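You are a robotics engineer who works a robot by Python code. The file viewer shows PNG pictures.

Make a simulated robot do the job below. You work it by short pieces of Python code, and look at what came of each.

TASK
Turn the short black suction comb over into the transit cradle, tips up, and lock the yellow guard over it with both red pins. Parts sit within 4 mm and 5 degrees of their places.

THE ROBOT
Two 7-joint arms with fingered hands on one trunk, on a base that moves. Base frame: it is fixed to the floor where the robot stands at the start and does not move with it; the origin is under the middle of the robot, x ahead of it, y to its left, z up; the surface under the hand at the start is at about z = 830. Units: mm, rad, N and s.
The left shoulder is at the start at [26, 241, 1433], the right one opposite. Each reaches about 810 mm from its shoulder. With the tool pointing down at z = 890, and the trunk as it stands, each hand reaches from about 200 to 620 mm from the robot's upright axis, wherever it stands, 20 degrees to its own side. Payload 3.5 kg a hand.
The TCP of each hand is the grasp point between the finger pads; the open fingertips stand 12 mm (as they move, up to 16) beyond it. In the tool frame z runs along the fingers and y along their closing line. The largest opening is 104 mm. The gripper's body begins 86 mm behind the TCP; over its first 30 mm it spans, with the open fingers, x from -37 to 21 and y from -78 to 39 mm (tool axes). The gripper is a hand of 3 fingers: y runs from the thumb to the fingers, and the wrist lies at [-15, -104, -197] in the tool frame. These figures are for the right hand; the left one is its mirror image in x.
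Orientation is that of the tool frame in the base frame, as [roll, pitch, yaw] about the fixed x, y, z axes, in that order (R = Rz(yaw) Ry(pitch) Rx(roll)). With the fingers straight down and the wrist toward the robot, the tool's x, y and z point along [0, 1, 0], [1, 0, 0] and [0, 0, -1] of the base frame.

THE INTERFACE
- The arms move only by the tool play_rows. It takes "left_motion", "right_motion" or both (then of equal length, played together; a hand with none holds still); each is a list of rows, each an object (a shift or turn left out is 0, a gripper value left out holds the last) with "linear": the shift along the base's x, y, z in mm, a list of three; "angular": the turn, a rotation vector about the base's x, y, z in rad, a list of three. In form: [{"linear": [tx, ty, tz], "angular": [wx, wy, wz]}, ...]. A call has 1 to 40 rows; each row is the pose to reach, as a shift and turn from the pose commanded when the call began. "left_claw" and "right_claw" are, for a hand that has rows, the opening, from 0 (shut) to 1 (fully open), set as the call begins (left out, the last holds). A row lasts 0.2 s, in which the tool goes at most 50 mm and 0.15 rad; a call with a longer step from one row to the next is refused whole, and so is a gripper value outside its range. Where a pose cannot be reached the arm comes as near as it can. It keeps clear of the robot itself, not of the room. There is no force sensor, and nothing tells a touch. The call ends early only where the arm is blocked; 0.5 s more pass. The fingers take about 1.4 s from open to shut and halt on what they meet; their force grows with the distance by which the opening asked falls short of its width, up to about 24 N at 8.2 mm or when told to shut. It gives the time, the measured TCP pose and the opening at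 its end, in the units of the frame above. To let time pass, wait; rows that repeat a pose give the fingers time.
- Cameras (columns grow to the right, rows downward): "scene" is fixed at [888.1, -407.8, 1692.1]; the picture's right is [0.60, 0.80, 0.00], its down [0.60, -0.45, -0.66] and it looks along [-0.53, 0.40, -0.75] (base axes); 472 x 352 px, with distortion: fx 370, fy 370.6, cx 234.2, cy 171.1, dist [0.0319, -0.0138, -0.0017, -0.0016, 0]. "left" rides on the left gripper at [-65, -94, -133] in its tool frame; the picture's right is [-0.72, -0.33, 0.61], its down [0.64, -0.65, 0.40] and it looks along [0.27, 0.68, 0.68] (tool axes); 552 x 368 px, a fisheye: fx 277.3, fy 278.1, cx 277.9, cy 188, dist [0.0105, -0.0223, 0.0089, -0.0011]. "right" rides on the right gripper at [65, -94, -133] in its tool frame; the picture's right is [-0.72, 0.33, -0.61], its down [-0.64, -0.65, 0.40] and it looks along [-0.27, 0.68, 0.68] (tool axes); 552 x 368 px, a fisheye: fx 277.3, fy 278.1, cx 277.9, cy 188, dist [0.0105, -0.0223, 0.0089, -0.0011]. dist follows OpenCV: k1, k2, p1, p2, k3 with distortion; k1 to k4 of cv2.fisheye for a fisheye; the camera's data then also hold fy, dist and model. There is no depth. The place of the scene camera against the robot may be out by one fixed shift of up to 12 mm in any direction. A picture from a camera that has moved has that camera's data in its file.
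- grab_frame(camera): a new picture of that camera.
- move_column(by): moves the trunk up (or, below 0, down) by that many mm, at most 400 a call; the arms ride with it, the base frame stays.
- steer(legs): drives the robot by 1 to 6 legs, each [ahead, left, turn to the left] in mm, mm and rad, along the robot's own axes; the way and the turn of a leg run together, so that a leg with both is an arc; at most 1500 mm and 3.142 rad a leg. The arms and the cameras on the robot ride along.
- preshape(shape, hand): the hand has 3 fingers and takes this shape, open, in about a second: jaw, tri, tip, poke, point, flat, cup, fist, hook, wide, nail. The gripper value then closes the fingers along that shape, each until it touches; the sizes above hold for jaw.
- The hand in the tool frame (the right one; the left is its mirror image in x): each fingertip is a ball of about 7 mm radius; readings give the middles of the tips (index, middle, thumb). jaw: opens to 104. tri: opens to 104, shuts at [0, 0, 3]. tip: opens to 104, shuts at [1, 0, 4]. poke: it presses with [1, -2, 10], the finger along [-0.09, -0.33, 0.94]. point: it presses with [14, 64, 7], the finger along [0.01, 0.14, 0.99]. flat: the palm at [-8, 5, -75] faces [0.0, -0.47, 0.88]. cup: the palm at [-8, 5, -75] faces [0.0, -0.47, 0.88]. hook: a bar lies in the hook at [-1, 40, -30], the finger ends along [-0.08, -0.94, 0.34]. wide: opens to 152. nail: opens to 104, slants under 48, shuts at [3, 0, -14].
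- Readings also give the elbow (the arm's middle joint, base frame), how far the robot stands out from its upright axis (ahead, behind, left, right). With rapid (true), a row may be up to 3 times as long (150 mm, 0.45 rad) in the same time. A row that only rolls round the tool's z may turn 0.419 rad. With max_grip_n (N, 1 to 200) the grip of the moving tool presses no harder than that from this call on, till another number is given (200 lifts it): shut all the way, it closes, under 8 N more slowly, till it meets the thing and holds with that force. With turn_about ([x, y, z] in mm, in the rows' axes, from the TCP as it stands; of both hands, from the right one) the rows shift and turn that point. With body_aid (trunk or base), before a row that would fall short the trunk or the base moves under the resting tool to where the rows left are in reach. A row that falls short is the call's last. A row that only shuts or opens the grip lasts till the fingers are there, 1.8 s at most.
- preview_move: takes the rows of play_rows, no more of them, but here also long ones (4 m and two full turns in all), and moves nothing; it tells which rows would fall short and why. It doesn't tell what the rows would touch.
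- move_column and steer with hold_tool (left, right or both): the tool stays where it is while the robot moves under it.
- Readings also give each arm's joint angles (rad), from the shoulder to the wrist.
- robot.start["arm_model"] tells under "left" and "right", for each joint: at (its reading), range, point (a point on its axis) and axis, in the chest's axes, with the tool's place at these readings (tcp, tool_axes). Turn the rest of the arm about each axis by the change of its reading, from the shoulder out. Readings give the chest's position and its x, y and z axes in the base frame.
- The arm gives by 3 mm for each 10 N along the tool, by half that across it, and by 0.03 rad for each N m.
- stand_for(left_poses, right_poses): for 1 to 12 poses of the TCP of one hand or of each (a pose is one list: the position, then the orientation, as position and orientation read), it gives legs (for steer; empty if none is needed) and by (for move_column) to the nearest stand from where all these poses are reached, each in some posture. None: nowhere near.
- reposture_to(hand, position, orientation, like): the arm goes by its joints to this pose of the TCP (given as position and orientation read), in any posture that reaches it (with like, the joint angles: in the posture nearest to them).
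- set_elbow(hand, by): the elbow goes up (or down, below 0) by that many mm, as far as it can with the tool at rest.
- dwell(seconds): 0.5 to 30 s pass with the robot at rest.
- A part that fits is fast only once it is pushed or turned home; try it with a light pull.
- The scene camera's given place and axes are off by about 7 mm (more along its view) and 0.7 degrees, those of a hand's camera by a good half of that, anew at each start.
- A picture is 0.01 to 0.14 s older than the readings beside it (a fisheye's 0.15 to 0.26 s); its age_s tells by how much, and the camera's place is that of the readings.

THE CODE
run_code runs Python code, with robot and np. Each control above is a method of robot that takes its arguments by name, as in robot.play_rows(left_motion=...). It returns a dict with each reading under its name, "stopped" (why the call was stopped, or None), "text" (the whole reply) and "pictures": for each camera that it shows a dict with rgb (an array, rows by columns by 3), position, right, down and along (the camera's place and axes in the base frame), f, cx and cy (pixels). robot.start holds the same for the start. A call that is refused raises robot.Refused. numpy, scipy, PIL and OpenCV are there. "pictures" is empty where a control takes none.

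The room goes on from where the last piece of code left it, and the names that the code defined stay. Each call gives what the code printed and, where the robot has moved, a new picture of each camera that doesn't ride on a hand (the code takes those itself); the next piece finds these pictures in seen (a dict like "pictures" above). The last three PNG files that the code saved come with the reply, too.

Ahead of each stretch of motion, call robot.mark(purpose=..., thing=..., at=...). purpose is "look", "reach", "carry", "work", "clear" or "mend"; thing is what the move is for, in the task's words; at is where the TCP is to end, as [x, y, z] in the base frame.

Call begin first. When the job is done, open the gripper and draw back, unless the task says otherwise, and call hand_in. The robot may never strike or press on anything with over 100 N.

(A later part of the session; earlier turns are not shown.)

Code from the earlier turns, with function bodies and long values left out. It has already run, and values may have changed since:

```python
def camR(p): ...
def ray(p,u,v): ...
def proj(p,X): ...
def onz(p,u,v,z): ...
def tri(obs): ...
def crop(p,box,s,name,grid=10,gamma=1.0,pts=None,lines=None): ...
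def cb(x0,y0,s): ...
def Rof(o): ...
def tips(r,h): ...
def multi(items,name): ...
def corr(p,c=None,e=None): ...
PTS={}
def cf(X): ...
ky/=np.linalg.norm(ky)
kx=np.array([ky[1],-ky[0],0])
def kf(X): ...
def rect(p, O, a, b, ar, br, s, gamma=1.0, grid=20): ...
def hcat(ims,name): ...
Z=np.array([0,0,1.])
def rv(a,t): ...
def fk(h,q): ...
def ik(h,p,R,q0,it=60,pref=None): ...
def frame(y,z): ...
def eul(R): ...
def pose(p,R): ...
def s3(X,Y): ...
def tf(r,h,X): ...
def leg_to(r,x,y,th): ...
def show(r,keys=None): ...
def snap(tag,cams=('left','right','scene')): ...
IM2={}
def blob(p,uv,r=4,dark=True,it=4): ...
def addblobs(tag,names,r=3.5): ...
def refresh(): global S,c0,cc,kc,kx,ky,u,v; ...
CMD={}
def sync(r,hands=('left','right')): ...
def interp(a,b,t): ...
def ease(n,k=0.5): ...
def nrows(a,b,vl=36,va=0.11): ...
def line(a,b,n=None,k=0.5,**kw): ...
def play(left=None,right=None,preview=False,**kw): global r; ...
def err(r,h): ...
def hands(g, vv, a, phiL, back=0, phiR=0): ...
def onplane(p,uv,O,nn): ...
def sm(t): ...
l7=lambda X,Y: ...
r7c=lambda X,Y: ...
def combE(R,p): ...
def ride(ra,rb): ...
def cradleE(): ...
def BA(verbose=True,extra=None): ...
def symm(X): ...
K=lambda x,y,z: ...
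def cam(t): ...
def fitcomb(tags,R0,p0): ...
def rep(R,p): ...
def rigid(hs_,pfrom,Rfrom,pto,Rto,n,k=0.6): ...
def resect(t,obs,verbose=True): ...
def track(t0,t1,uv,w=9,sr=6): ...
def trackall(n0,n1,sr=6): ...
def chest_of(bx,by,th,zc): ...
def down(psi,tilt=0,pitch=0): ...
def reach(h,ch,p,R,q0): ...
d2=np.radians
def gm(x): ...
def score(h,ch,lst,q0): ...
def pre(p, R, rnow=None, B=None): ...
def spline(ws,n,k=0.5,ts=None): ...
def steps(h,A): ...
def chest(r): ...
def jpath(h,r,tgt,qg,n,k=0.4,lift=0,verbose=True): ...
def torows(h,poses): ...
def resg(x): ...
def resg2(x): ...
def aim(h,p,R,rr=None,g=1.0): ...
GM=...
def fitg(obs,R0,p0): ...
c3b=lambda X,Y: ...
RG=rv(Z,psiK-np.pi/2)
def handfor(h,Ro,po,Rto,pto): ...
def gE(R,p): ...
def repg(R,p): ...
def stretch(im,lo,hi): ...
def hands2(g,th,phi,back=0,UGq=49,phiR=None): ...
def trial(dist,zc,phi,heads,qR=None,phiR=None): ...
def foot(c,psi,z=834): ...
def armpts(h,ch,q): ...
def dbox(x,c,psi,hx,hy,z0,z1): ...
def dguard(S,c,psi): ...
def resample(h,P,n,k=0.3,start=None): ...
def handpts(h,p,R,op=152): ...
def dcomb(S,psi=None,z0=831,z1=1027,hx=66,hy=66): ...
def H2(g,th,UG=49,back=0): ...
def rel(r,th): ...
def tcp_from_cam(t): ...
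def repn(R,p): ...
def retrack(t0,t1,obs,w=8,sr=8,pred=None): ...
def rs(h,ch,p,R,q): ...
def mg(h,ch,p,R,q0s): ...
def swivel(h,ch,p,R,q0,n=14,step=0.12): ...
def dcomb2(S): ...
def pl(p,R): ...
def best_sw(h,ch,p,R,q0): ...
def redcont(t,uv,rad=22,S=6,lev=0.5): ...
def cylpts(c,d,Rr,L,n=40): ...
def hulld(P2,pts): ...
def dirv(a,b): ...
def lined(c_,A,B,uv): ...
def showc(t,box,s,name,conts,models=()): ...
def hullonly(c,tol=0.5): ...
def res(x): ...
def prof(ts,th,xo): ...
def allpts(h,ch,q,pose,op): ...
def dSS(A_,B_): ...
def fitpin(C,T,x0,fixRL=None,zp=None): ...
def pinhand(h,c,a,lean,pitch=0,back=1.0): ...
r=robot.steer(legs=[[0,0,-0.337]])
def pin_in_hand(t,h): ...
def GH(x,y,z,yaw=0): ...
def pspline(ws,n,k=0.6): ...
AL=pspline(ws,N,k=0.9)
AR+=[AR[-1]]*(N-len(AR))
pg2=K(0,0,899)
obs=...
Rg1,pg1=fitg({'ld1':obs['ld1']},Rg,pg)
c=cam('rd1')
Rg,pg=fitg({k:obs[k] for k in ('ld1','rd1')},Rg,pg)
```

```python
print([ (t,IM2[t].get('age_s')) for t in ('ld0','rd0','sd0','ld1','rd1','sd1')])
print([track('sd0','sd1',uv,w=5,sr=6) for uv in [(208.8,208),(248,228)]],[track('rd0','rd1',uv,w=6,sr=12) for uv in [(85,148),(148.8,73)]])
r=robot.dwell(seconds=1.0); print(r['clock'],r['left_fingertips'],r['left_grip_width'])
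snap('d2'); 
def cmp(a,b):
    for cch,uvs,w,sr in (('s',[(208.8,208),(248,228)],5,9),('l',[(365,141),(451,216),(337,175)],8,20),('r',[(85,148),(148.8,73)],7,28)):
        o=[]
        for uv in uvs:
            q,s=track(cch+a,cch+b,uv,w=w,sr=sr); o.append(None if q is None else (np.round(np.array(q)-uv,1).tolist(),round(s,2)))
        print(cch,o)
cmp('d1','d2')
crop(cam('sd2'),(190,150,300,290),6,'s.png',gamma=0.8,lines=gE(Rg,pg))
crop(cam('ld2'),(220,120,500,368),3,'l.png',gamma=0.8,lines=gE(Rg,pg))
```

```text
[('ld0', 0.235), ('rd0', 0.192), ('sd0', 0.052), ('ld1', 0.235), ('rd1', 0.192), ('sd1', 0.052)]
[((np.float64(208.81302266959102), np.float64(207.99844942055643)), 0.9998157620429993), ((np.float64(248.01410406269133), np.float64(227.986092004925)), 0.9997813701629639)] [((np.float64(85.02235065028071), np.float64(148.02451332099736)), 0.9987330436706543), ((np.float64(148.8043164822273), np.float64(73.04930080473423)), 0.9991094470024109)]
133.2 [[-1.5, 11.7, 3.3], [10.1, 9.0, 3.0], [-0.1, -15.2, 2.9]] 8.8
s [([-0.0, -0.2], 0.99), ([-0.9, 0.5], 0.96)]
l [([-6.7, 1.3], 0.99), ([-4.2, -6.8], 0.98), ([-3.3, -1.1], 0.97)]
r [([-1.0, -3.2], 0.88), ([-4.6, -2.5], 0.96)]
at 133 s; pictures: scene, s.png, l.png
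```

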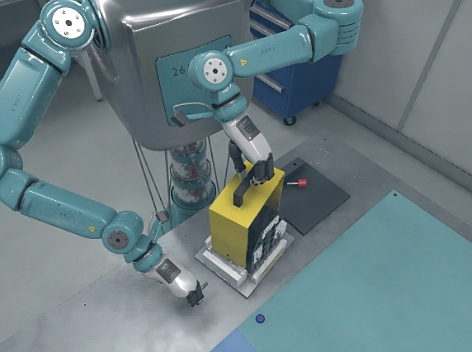

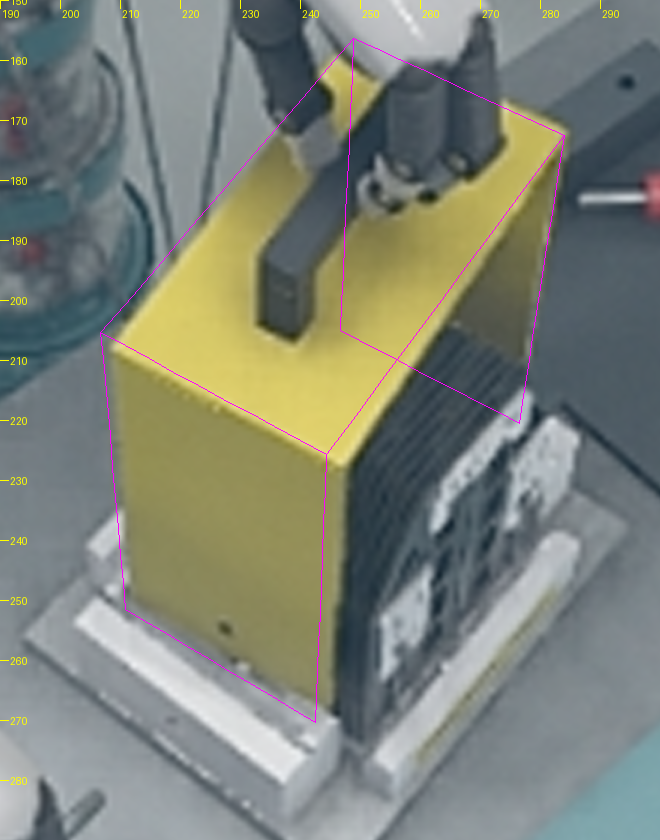

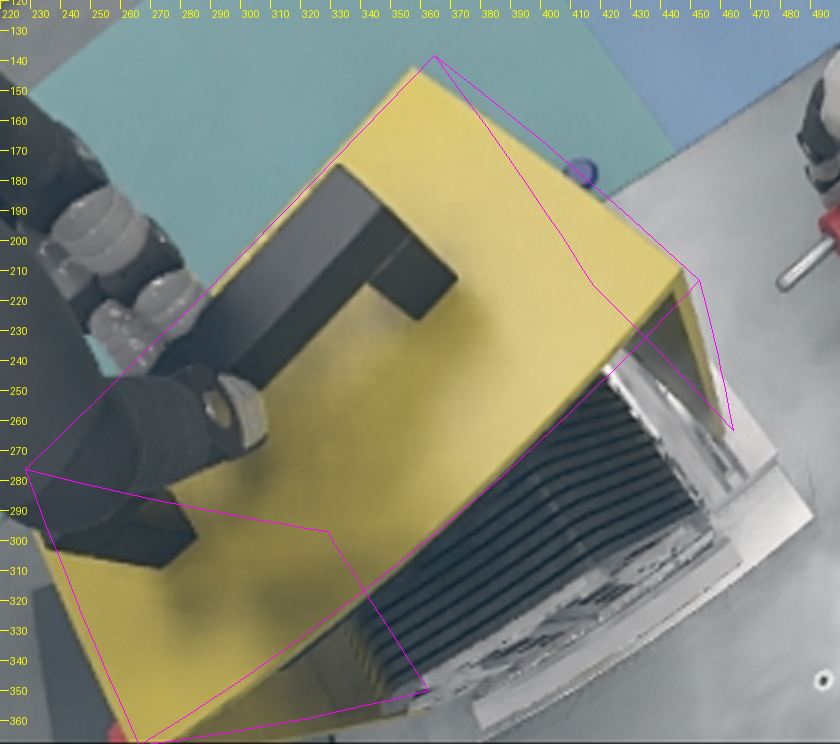

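```python
def trk(a,b,ob,w=7,sr=14,minc=0.8):
    out={}
    for k,uv in ob.items():
        q,s=track(a,b,uv,w=w,sr=sr)
        if q is not None and s>minc: out[k]=q
    return out
obR={'Ro_n':(74,202.5),'Ro_f':(188,109.5),'pl_nR':(41,285.5),'dot':(214.3,132),'holeRo':(132.3,167)}
obL={'pl_nR':(491.5,293),'screw2':(494.5,347),'dot':(413.5,178.5),'wn_oL':(381.3,363),'Ro_n':(480.3,270)}
obR2=trk('rd1','rd2',obR,w=6,sr=6); obL2=trk('ld1','ld2',obL,w=5,sr=6); resect('rd2',obR2); resect('ld2',obL2)
og={'ld2':trk('ld1','ld2',obs['ld1'],w=6),'rd2':trk('rd1','rd2',obs['rd1'],w=7),'sd2':trk('sd1','sd2',obs['sd1'],w=4,sr=4)}
print({k:list(v) for k,v in og.items()})
Rg,pg=fitg(og,Rg,pg); repg(Rg,pg)
crop(cam('rd2'),(20,40,220,240),5,'r.png',gamma=0.8,lines=gE(Rg,pg))
crop(cam('ld2'),(220,120,500,368),3,'l.png',gamma=0.8,lines=gE(Rg,pg))
```

```text
rd2 eps [ 1.25 -1.47 -1.9   0.47  1.89 -0.56] res [ 0.1 -0.3 -0.4  0.  -0.   0.4  0.6  0.1 -0.1 -0.2]
ld2 eps [ 0.77 -0.18 -0.16  3.4   3.18 -1.86] res [-0.1 -0.3  0.1 -0.4  1.  -0.7  0.1  0.4 -1.   0.9]
{'ld2': ['tC', 'tD', 'fD', 'hC', 'hD', 'pD', 'pA'], 'rd2': ['fD', 'fC', 'hoR'], 'sd2': ['tD', 'tC', 'tB', 'fC']}
res [-1.   0.3 -0.2  0.6 -1.1  1.2 -0.5  0.5  0.6 -1.9 -0.1  0.3  0.5 -0.6 -0.1 -0.1  0.9  0.1 -0.2  1.1 -0.2 -0.5  0.4 -2.6 -1.6 -0.7 -0.2  0.7]
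guard in cradle [ -3.21   2.13 899.54] rot mrad [  7.82   8.68 160.2 ]
at 133 s; pictures: r.png, l.png
```

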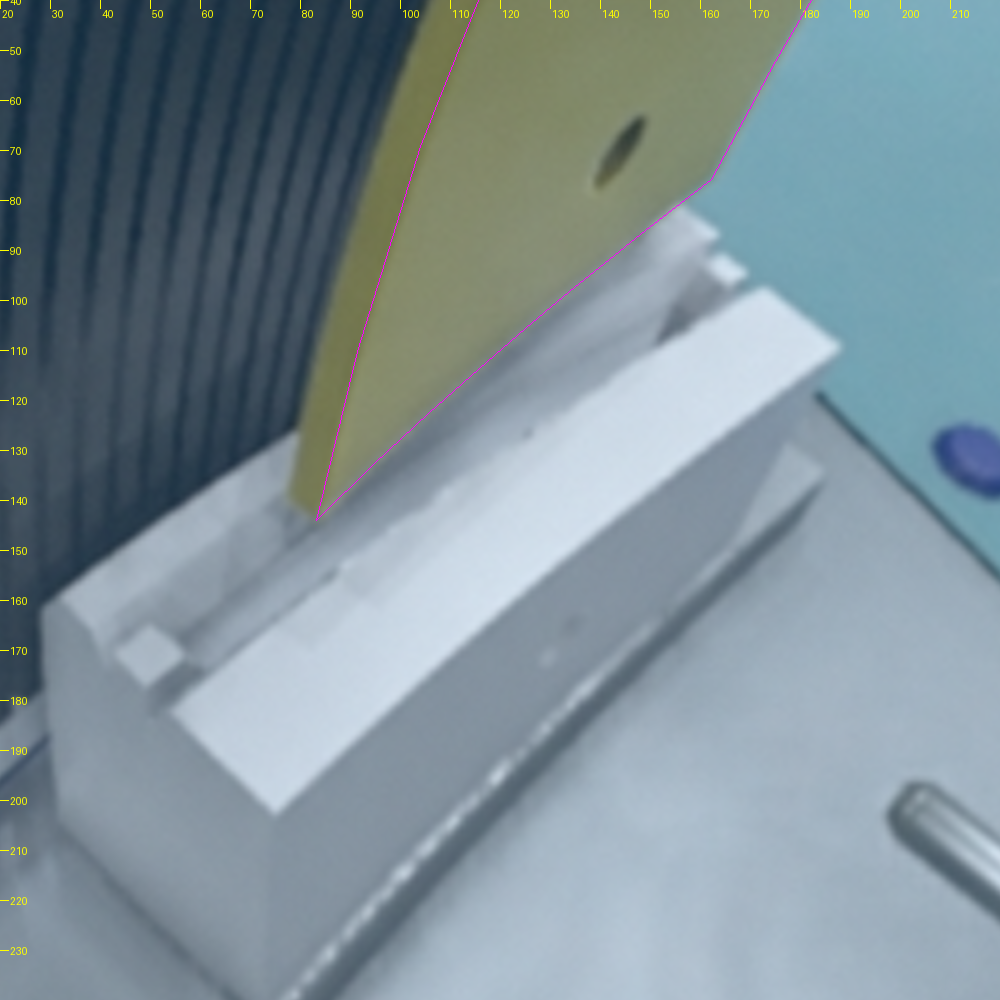

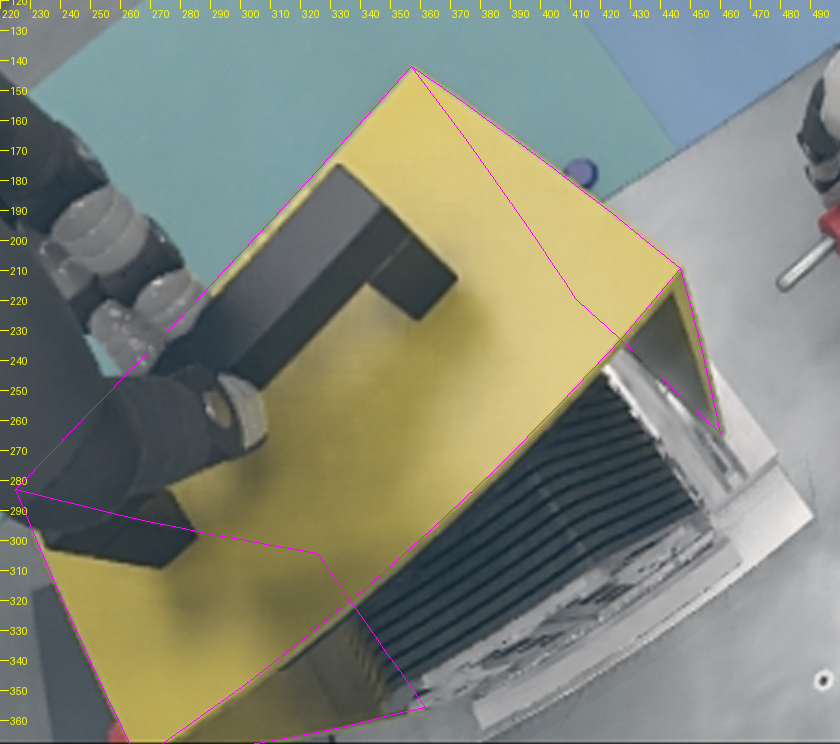

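```python
t=handfor('left',rv(Z,0.155)@RG,K(-2.5,1.0,899.5),RG,K(0,0,895))
A_=line(CMD['left'],t,9,k=1.0)
play(A_+[t],None); show(r); print(r['left_fingertips'],err(r,'left')); snap('d3')
obR3=trk('rd2','rd3',obR2,w=6,sr=6); resect('rd3',obR3)
crop(cam('rd3'),(20,40,220,240),5,'r.png',gamma=0.8,lines=gE(RG,K(0,0,895)))
crop(cam('ld3'),(220,120,520,368),4,'l.png',gamma=0.8,lines=gE(RG,K(0,0,895))+cradleE())
crop(cam('sd3'),(190,150,300,290),7,'s.png',gamma=0.8,lines=gE(RG,K(0,0,895)))
```

```text
stopped: None
  clock 135.3
  left_position [516.7, -92.6, 1116.4]
  left_orientation [3.135, -0.009, 1.672]
  left_grip_width 8.8
  left_joint angles [1.684, 0.002, -1.625, 1.733, 0.995, -1.716, 1.855]
  left_elbow [440.0, 189.4, 1326.7]
  right_position [558.7, -278.5, 884.9]
  right_orientation [2.967, -0.083, 1.833]
  right_grip_width 13.4
  right_joint angles [0.689, 0.979, -1.201, 1.735, 0.438, -0.51, 0.866]
  right_elbow [220.8, -490.6, 1165.1]
  robot x, y, heading [89.2, -2.9, -0.059]
  chest position [108.0, -6.0, 1315.9]
[[-6.5, 10.2, 3.7], [10.4, 9.4, 3.8], [-0.1, -15.2, 2.9]] (array([ 0.99, -0.32,  0.27]), array([1.12, 4.93, 1.62]))
rd3 eps [ 1.25 -1.5  -1.97  0.58  2.08 -0.51] res [ 0.1 -0.3 -0.4  0.  -0.1  0.4  0.6  0.   0.  -0.1]
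at 135 s; pictures: scene, r.png, l.png, s.png
```

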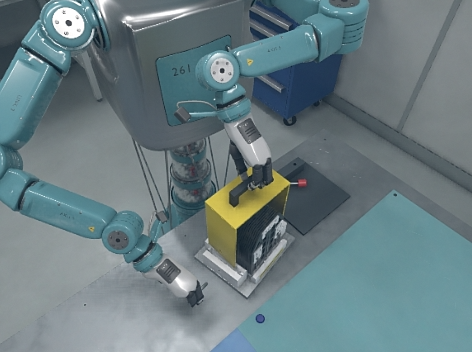

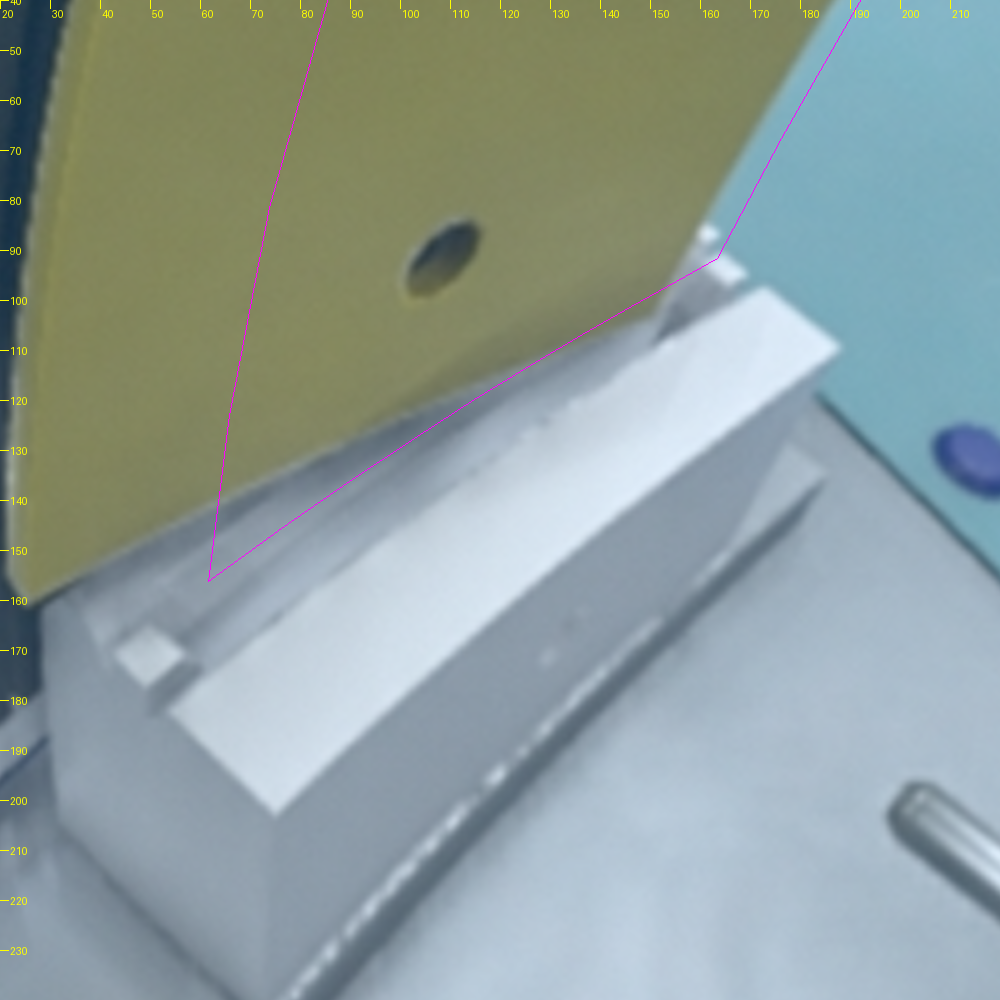

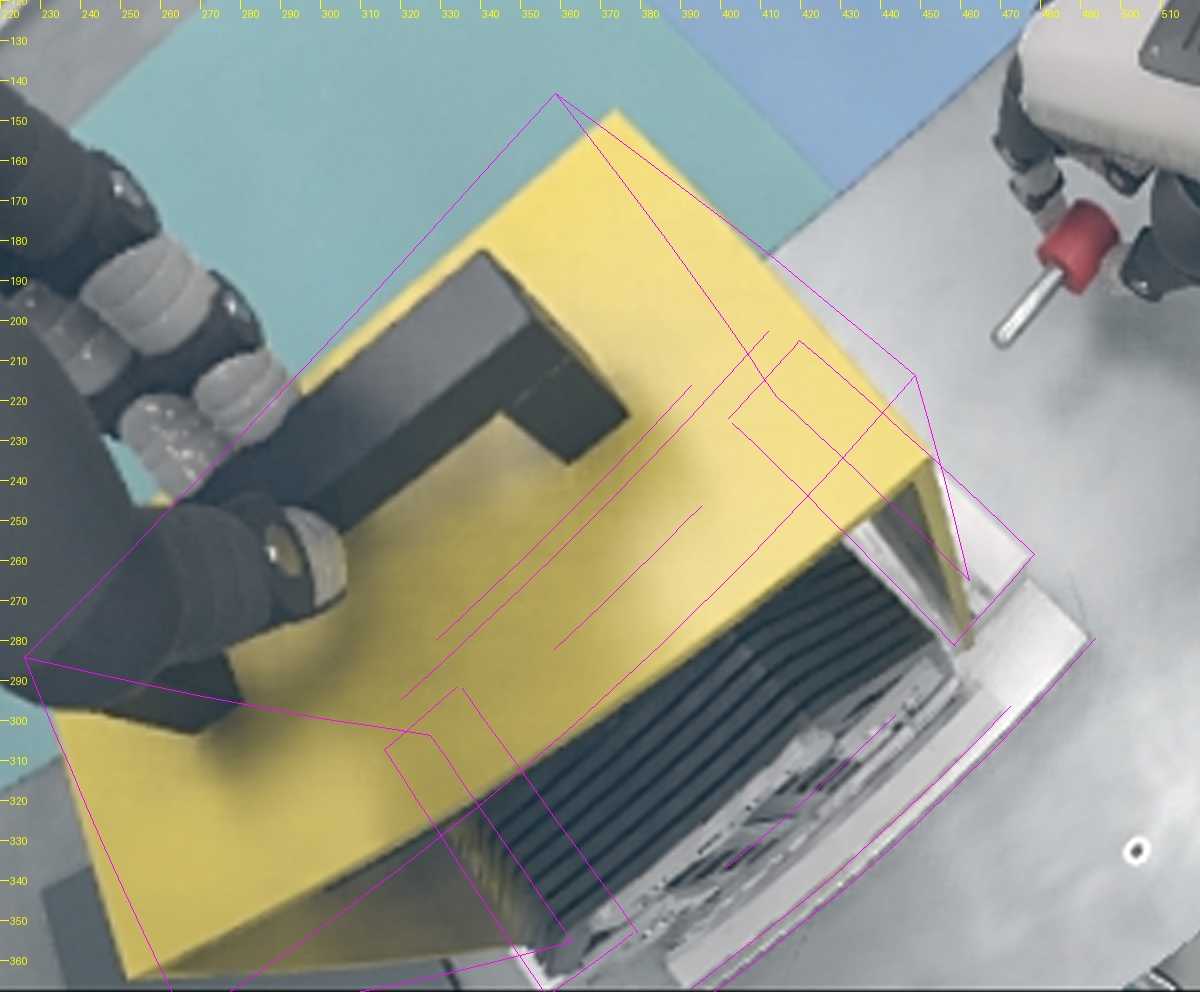

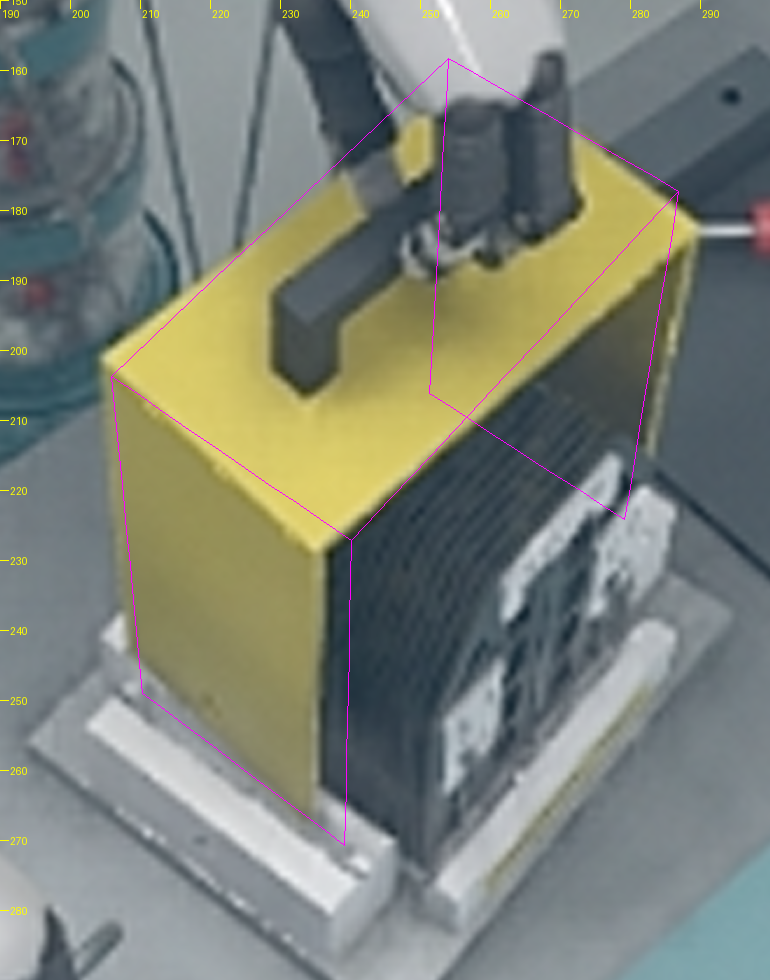

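```python
resect('ld3',{'pl_nR':(492.3,281),'screw2':(504,332.5),'wn_oL':(392,366),'Ro_n':(478,260.5)})
og={'ld3':{'tC':(374,146.6),'tD':(453,234),'fD':(463,281.5),'tA':(252,364.7),'hC':(340.7,182),'hD':(353.5,200),'pD':(377.5,223.3),'pA':(268.3,303.8)},
 'rd3':{'fD':(26,161.3),'fC':(151,103.3),'hoR':(108.3,91.5)},
 'sd3':{'tD':(204.3,201.3),'tC':(235.5,228.6),'tB':(290,183),'fC':(235,269.5)}}
Rg,pg=fitg(og,rv(Z,-0.15)@RG,K(0,0,895)); repg(Rg,pg)
R_,p_=fitg({'ld3':og['ld3']},Rg,pg); repg(R_,p_)
c=cam('rd3')
for z in (893,895):
    a=kf(onz(c,26,161.3,z));b=kf(onz(c,151,103.3,z)); print(z,a.round(1),b.round(1),np.linalg.norm(a-b).round(1),np.degrees(np.arctan2(*(b-a)[1::-1])).round(1))
c=cam('sd3'); a=kf(onz(c,235.5,228.6,1079));b=kf(onz(c,290,183,1079)); print(a.round(1),b.round(1),np.degrees(np.arctan2(*(b-a)[1::-1]))-90)
```

```text
ld3 eps [-0.94 -1.51 -1.96 -1.71  0.25 -3.56] res [ 0.3 -0.9  0.1  0.5 -0.   0.9 -0.5 -0.5]
res [-0.3  1.4 -1.  -0.6  0.7 -0.7  1.5 -0.9  0.5  0.5 -0.1 -0.9  0.3  0.7  1.5 -0.9 -0.1 -1.7 -0.1  0.1  0.   0.3  0.3 -1.7 -1.1 -1.4 -0.3 -1.4 -1.2 -1.6]
guard in cradle [ -4.14   4.21 895.61] rot mrad [  23.84   30.82 -131.54]
res [-0.3  0.4 -0.   0.2  0.2 -0.6 -0.2  0.1  0.2  0.1 -0.1 -0.8  0.3  0.9 -0.1 -0.3]
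guard in cradle [ -3.75   4.55 897.83] rot mrad [  26.13   23.56 -134.42]
893 [-58.7 -70.4 893. ] [ 28.8 -83.2 893. ] 88.4 -8.3
895 [-59.6 -71.8 895. ] [ 26.2 -84.3 895. ] 86.7 -8.3
[  39.4  -89.4 1079. ] [  58.4   72.1 1079. ] -6.715012407798341
at 135 s; pictures: none, as the robot has not moved
```

```python
r=robot.dwell(seconds=0.6); print(r['clock'],r['left_fingertips'],r['left_grip_width'],r['left_position'])
snap('d4')
og4={c_+'d4':trk(c_+'d3',c_+'d4',og[c_+'d3'],w=w,sr=sr) for c_,w,sr in (('l',6,18),('r',7,20),('s',4,6))}
for c_ in 'lrs': print({k:np.round(np.array(v)-og[c_+'d3'][k],1).tolist() for k,v in og4[c_+'d4'].items()})
resect('rd4',trk('rd3','rd4',obR3,w=6,sr=6)); resect('ld4',trk('ld3','ld4',{'pl_nR':(492.3,281),'screw2':(504,332.5),'wn_oL':(392,366),'Ro_n':(478,260.5)},w=5,sr=6))
Rg,pg=fitg(og4,Rg,pg); repg(Rg,pg)
```

```text
135.9 [[-12.0, 7.9, 4.0], [9.8, 11.4, 4.3], [-0.1, -15.2, 2.9]] 8.2 [516.6, -92.5, 1116.4]
{'tC': [15.4, 1.9], 'fD': [3.1, 8.9], 'tA': [-5.3, -11.0], 'hC': [8.8, 4.2], 'hD': [9.6, 5.4], 'pD': [7.1, 6.0], 'pA': [-0.3, -7.8]}
{'fC': [3.8, -2.0], 'hoR': [-19.0, 8.7]}
{'tD': [-2.0, -4.5], 'fC': [-0.3, 0.3]}
rd4 eps [ 1.03 -1.43 -1.81  0.56  2.74  0.  ] res [-0.  -0.3 -0.3 -0.1 -0.   0.2  0.6 -0.   0.   0.1]
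ld4 eps [-0.94 -1.75 -1.84 -1.68  0.12 -4.27] res [ 0.3 -0.9  0.2  0.6  0.   1.  -0.6 -0.6]
res [-0.6  0.4 -3.  -1.7 -0.5  0.9  2.4  0.1 -0.3  0.6  0.1  0.7 -0.2  0.1 -6.5  7.9  6.8 -6.1  0.2 -1.  -4.6 -3. ]
guard in cradle [ -1.64   4.08 897.45] rot mrad [  36.93   12.35 -249.6 ]
at 136 s; pictures: scene
```

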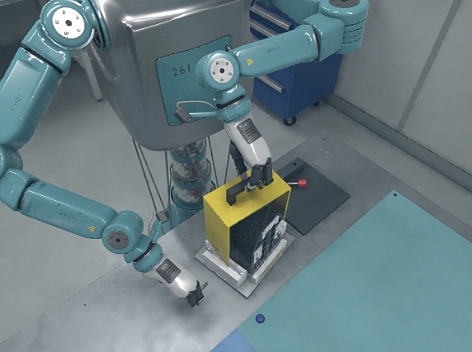

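```python
robot.mark(purpose="mend",thing="yellow guard (rest it on the cradle blocks and regrip)",at=[float(x) for x in K(2,0,1107).round()])
c0=CMD['left']; t=(c0[0]+kx*0.5-ky*1.5-Z*9.5,rv(Z,d2(7))@c0[1])
A_=line(c0,t,6,k=0.9)
play(A_+[t],None); show(r); print(r['left_fingertips'],err(r,'left')); snap('d5')
resect('rd5',trk('rd3','rd5',obR3,w=6,sr=6))
crop(cam('rd5'),(0,40,220,240),5,'r.png',gamma=0.8,lines=gE(RG,K(0,0,890)))
crop(cam('ld5'),(220,120,520,368),4,'l.png',gamma=0.8,lines=gE(RG,K(0,0,890))+cradleE())
crop(cam('sd5'),(190,150,300,290),7,'s.png',gamma=0.8,lines=gE(RG,K(0,0,890)))
```

```text
stopped: None
  clock 137.7
  left_position [516.4, -93.6, 1108.2]
  left_orientation [3.128, -0.009, 1.789]
  left_grip_width 8.8
  left_joint angles [1.691, -0.044, -1.646, 1.682, 1.023, -1.765, 1.962]
  left_elbow [437.8, 176.0, 1326.3]
  right_position [558.6, -278.3, 884.9]
  right_orientation [2.967, -0.083, 1.833]
  right_grip_width 13.4
  right_joint angles [0.695, 0.988, -1.199, 1.751, 0.445, -0.518, 0.866]
  right_elbow [220.3, -487.3, 1165.1]
  robot x, y, heading [89.2, -2.9, -0.059]
  chest position [108.8, -6.4, 1310.6]
[[-7.2, 10.0, 3.6], [10.2, 10.1, 3.3], [-5.0, -15.3, 2.3]] (array([-0.17,  0.  ,  1.57]), array([ 2.05, -1.8 , -3.61]))
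rd5 eps [ 1.21 -1.69 -1.98  0.56  2.72 -0.47] res [ 0.1 -0.3 -0.5 -0.  -0.   0.3  0.8  0. ]
at 138 s; pictures: scene, r.png, l.png, s.png
```

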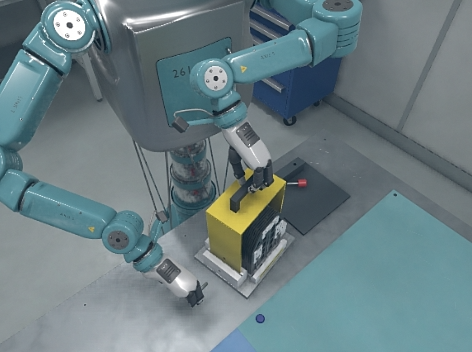

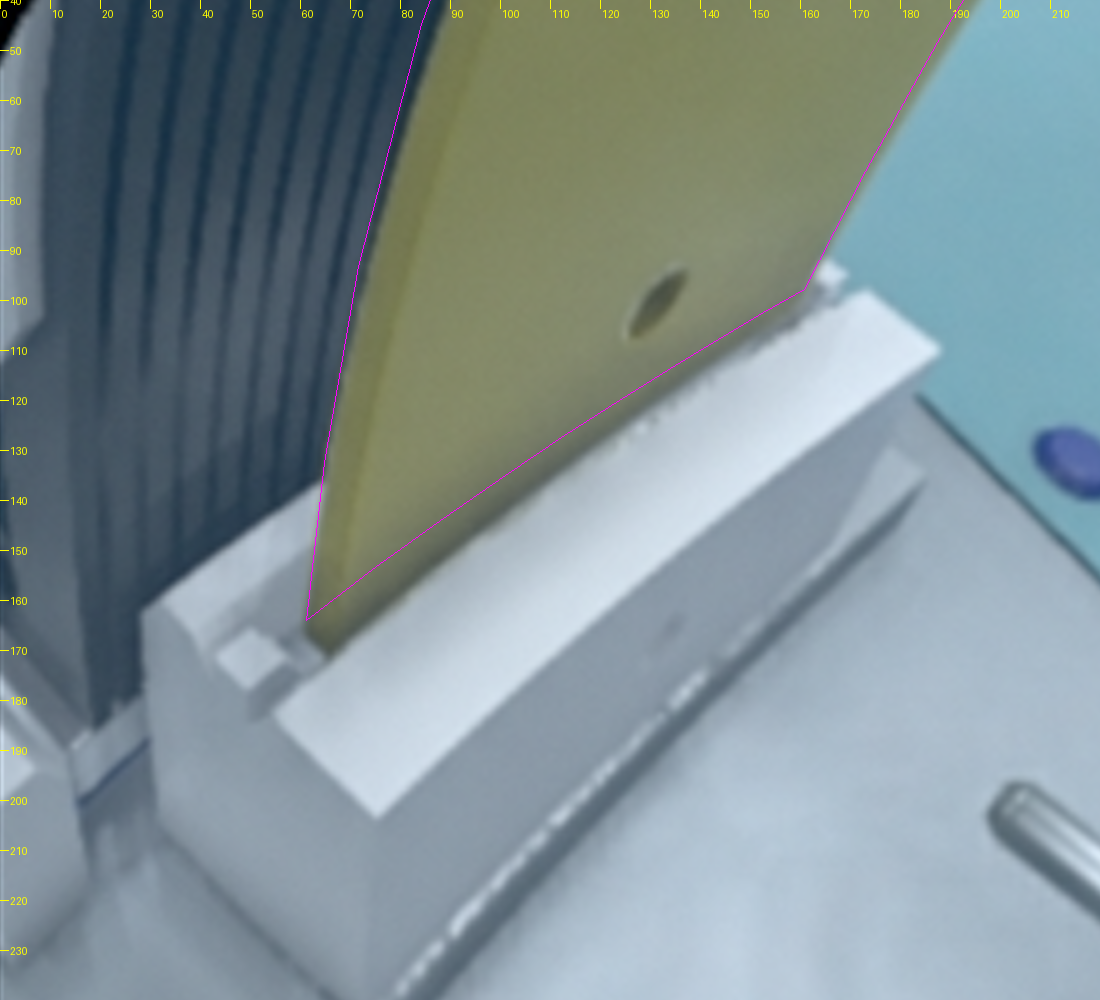

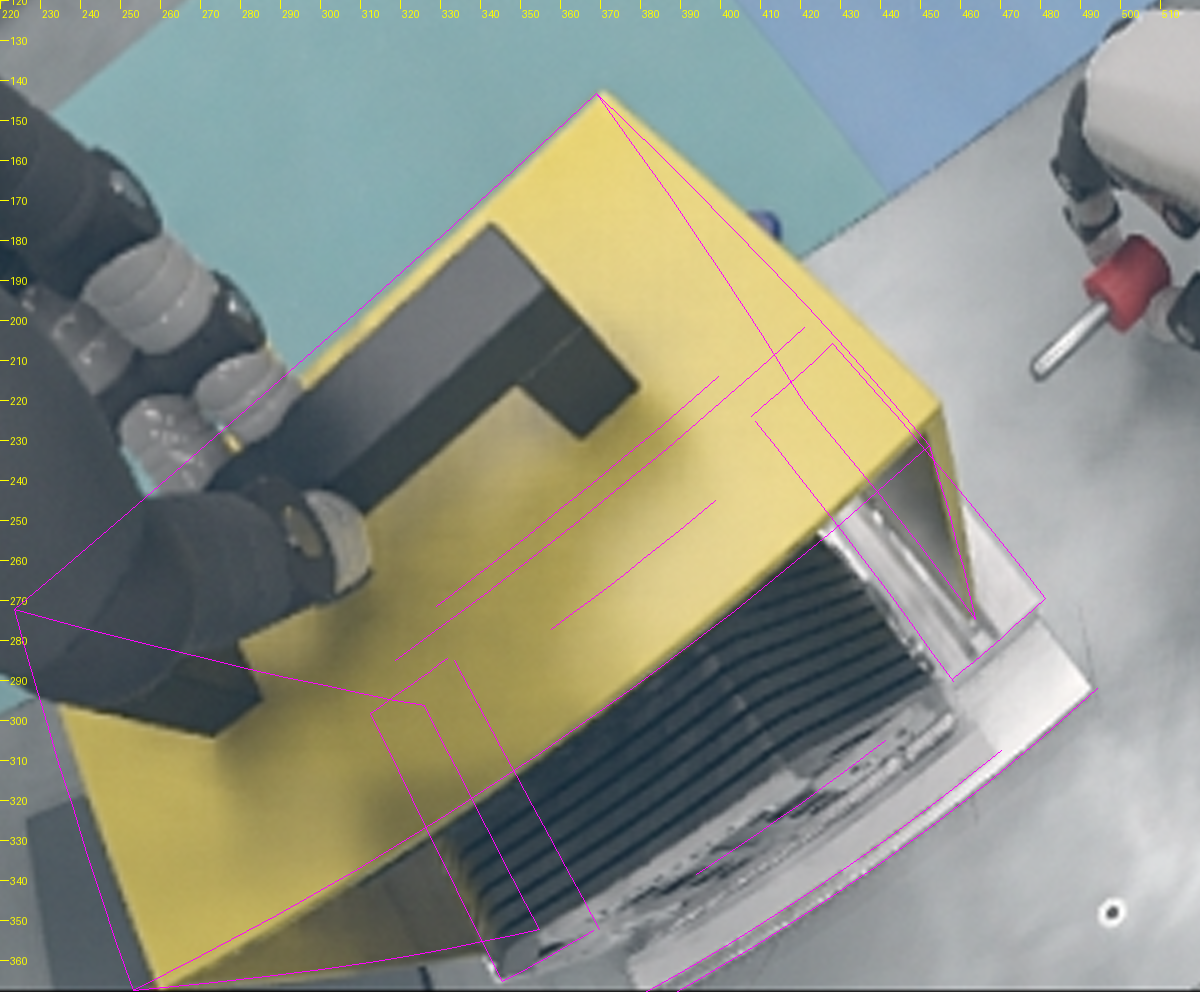

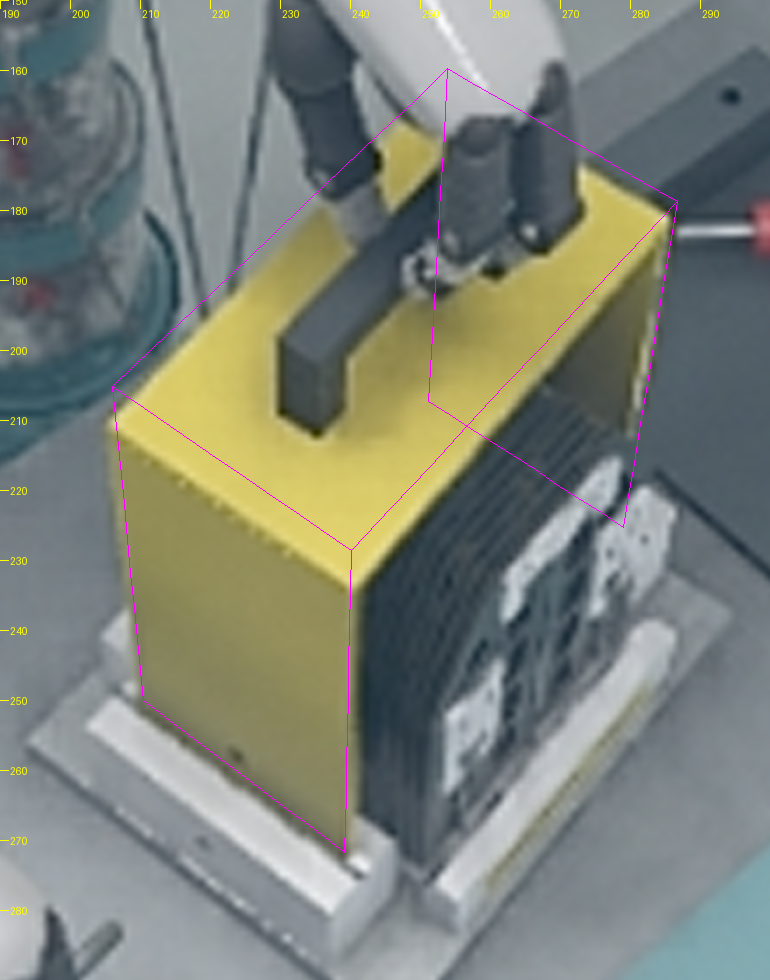

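```python
resect('ld5',{'pl_nR':(493,293.3),'screw2':(498,348),'Ro_n':(480.5,271),'Lo_n':(345.3,365.5)})
og={'ld5':{'tC':(370.7,142),'tD':(455.7,221),'tA':(259.5,367.3),'hC':(342.5,175),'hD':(356,192),'pD':(380,216.3),'pA':(273.3,304.8)},
 'rd5':{'fD':(65.8,171.5),'hoR':(131,101)},
 'sd5':{'tD':(205.2,210.3),'tC':(240.7,234),'tB':(285.8,181.3)}}
Rg,pg=fitg(og,RG,K(0,0,890)); repg(Rg,pg)
for k in ('fA','fB','fC','fD'): print(k,kf(pg+Rg@np.array(GM[k])).round(1))
print(kf(np.array(r['left_position'])))
crop(cam('ld5'),(300,300,400,368),11,'l.png',gamma=0.6,grid=5,pts=[pg+Rg@np.array(GM['fA']),K(-48.8,80,890),K(-53.9,100.7,890),K(-53.9,65.4,890)])
crop(cam('sd5'),(265,195,300,245),18,'s.png',gamma=0.6,grid=5,pts=[pg+Rg@np.array(GM['fB']),K(48.8,80,890),K(53.9,100.7,890)])
```

```text
ld5 eps [-0.25 -1.14 -0.89  0.21  0.89 -1.44] res [ 0.4 -0.6 -0.1  0.5 -0.2 -0.2 -0.   0.2]
res [ 0.4  0.8 -0.5  0.2  0.4 -0.3  0.   0.4  0.2 -1.2  0.   0.6  0.3 -1.1  0.1  0.4  0.  -0.4  0.5 -0.8  0.4 -1.5 -0.7 -1.6]
guard in cradle [ -2.53  -0.69 887.71] rot mrad [24.14 21.58 40.72]
fA [-50.3  78.7 890.6]
fB [ 38.6  82.3 888.8]
fC [ 45.4 -80.8 884.8]
fD [-43.9 -84.4 886.6]
[   4.27   -3.27 1108.2 ]
at 138 s; pictures: l.png, s.png
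```

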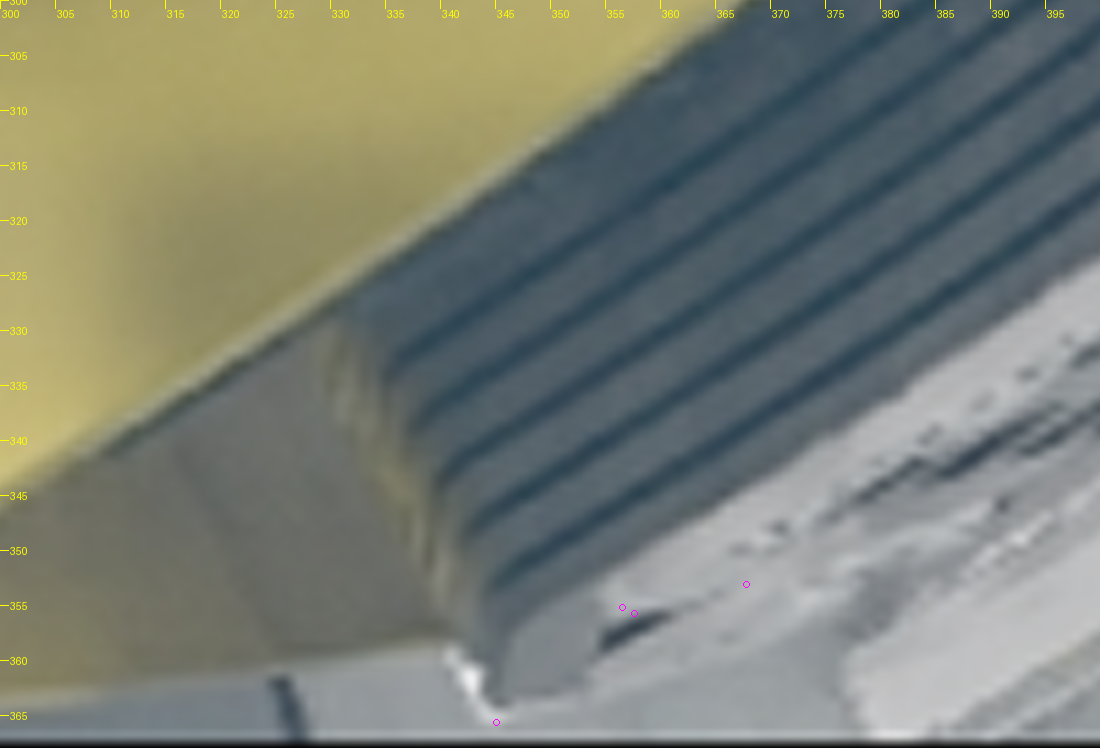

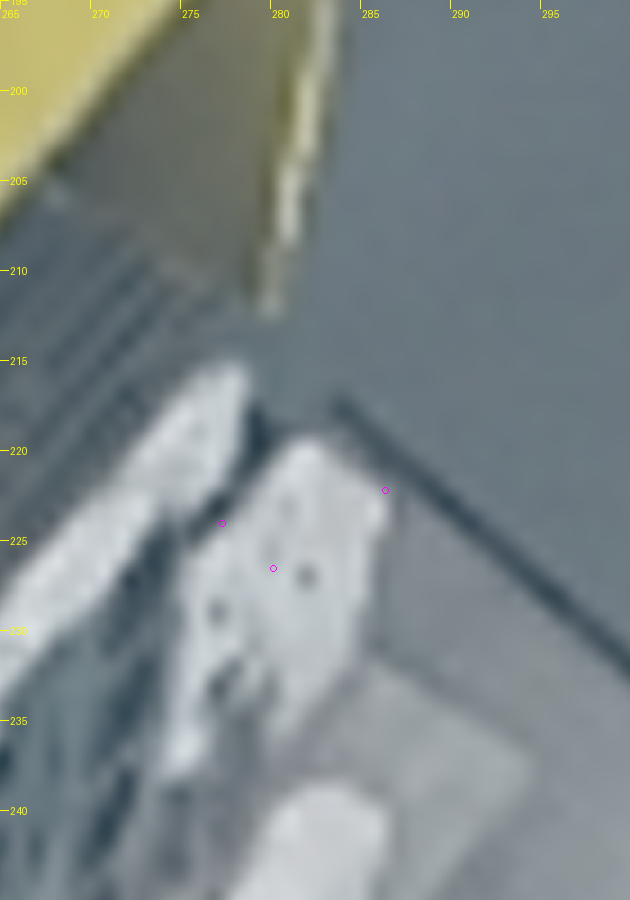

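```python
robot.mark(purpose="carry",thing="yellow guard",at=[float(x) for x in K(2,1,1067).round()])
c0=CMD['left']
Rc=rv(Z,-0.05)@rv(ky,-0.014)@rv(kx,-0.010)@c0[1]; pc_=c0[0]-kx*1.0+ky*4.8
w1=(c0[0]+Z*2.3,c0[1]); w2=(pc_+Z*2.8,Rc); w3=(pc_-Z*4.5,Rc)
A_=[w1]+line(w1,w2,3,k=0.5)+line(w2,w3,3,k=0.5)
play(A_,None); print(r['left_position'],r['left_fingertips'],err(r,'left')); snap('d6')
resect('rd6',trk('rd3','rd6',obR3,w=6,sr=6))
crop(cam('rd6'),(0,40,220,240),4,'r.png',gamma=0.8,lines=gE(RG,K(0,0,881)))
crop(cam('ld6'),(220,120,520,368),3.5,'l.png',gamma=0.8,lines=gE(RG,K(0,0,881))+cradleE())
crop(cam('sd6'),(190,150,300,290),6,'s.png',gamma=0.8,lines=gE(RG,K(0,0,881)))
```

```text
[514.0, -87.7, 1108.7] [[-10.1, 9.2, 3.8], [10.3, 9.0, 3.0], [-5.0, -15.3, 2.3]] (array([-0.41,  1.5 ,  6.57]), array([-4.04, -4.7 ,  6.46]))
rd6 eps [ 1.32 -1.46 -1.82  1.64  1.11 -0.68] res [ 0.1 -0.3 -0.3  0.1 -0.1  0.4  0.4 -0.2]
at 139 s; pictures: scene, r.png, l.png, s.png
```

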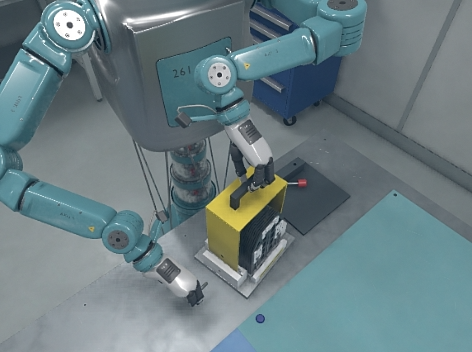

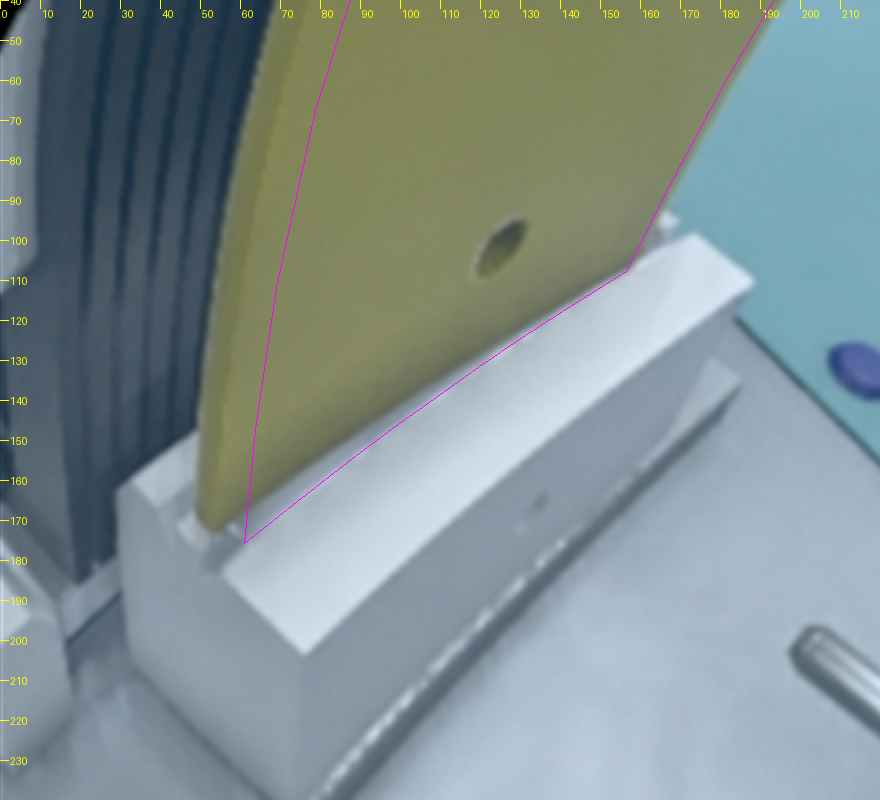

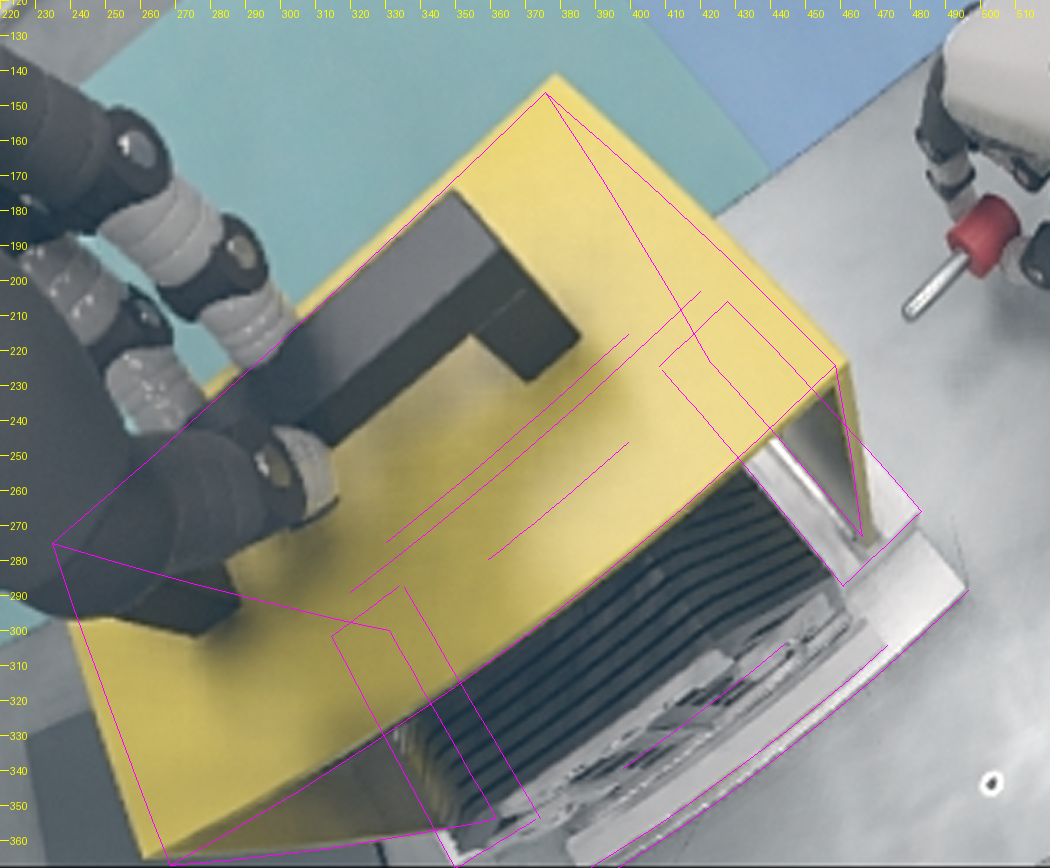

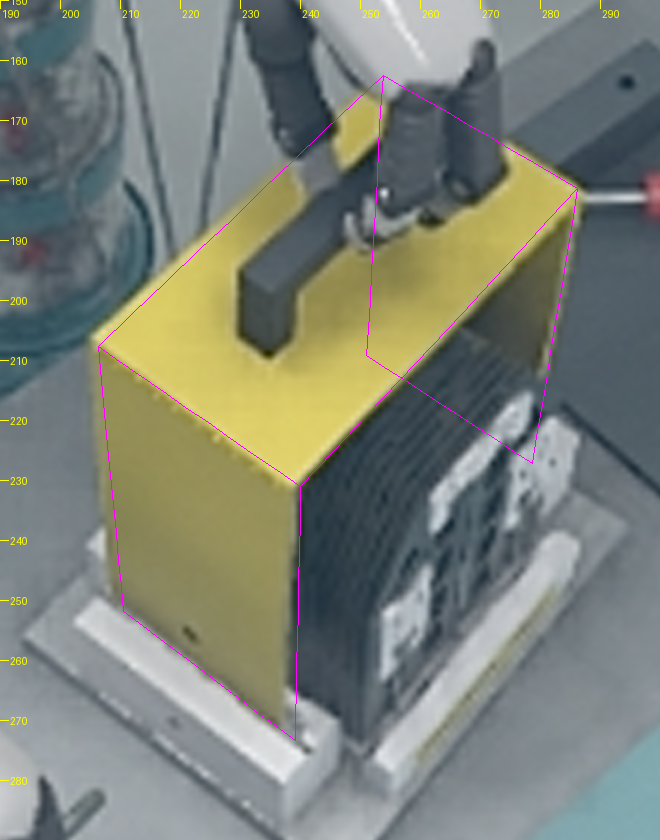

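```python
resect('ld6',trk('ld5','ld6',{'pl_nR':(493,293.3),'screw2':(498,348),'Ro_n':(480.5,271)},w=5,sr=9))
og={'ld6':{'tC':(378.7,140.6),'tD':(462.5,222.7),'tA':(261,365.3),'hC':(349.3,173.5),'hD':(362,190.7),'pD':(386,215.8),'pA':(275.5,302),'fD':(470,276.5)},
 'rd6':{'fD':(54,173.5),'hoR':(125,102)},
 'sd6':{'tD':(205.2,205.8),'tC':(239,231),'tB':(287.5,182)}}
Rg,pg=fitg(og,RG,K(0,0,890)); repg(Rg,pg)
for k in ('fA','fB','fC','fD'): print(k,kf(pg+Rg@np.array(GM[k])).round(1))
print(kf(np.array(r['left_position'])),kf(pg+Rg@[0,0,216.5]))
print(kf(onz(cam('rd6'),54,173.5,890)))
```

```text
ld6 eps [-0.42 -0.26 -0.2  -0.31  0.4  -0.91] res [ 0.5 -0.6  0.1  0.4 -0.6  0.2]
res [-0.3  0.6 -0.8  0.1  0.1 -0.5 -0.4  0.2  0.4 -1.1 -0.1  0.7  1.1 -0.6 -0.3 -0.7 -0.4  0.   0.1 -0.1 -0.3 -0.8 -1.  -1.2 -0.9 -1.2]
guard in cradle [ -3.61  -1.29 888.51] rot mrad [  3.84  18.21 -29.92]
fA [-45.6  81.3 889.6]
fB [ 43.3  78.6 888. ]
fC [ 38.6 -84.6 887.4]
fD [-50.7 -81.9 889. ]
[   3.41    3.04 1108.7 ] [   0.32   -2.18 1104.97]
[-51.1  -82.54 890.  ]
at 139 s; pictures: none, as the robot has not moved
```

```python
c0=CMD['left']; za=1108.7
Rc=rv(Z,0.024)@rv(ky,-0.008)@c0[1]; pc_=c0[0]+kx*2.4+ky*1.3
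up=np.array([0,0,za+2.0-c0[0][2]]); dn=np.array([0,0,za-6.5-c0[0][2]])
w1=(c0[0]+up,c0[1]); w2=(pc_+up,Rc); w3=(pc_+dn,Rc)
A_=[(c0[0]+up*0.7,c0[1]),w1]+line(w1,w2,2,k=0.3)+[(pc_+up-Z*1.0,Rc)]+line((pc_+up-Z*1.0,Rc),w3,3,k=0.3)
play(A_,None); print(r['left_position'],r['left_fingertips'],err(r,'left')); snap('d7')
resect('rd7',trk('rd3','rd7',obR3,w=6,sr=6))
crop(cam('rd7'),(0,40,220,240),4,'r.png',gamma=0.8,lines=gE(RG,K(0,0,882)))
crop(cam('ld7'),(220,120,520,368),3.5,'l.png',gamma=0.8,lines=gE(RG,K(0,0,882))+cradleE())
crop(cam('sd7'),(190,150,300,290),6,'s.png',gamma=0.8,lines=gE(RG,K(0,0,882)))
```

```text
[517.1, -85.7, 1110.3] [[-9.7, 8.6, 3.7], [10.5, 10.4, 4.3], [-2.3, -14.7, 3.4]] (array([0.69, 1.65, 8.1 ]), array([-1.43, -5.32, -2.53]))
rd7 eps [ 0.76 -0.97 -0.61  0.68  2.73 -0.48] res [ 0.1 -0.2 -0.6  0.  -0.   0.2  0.8 -0.1]
at 141 s; pictures: scene, r.png, l.png, s.png
```

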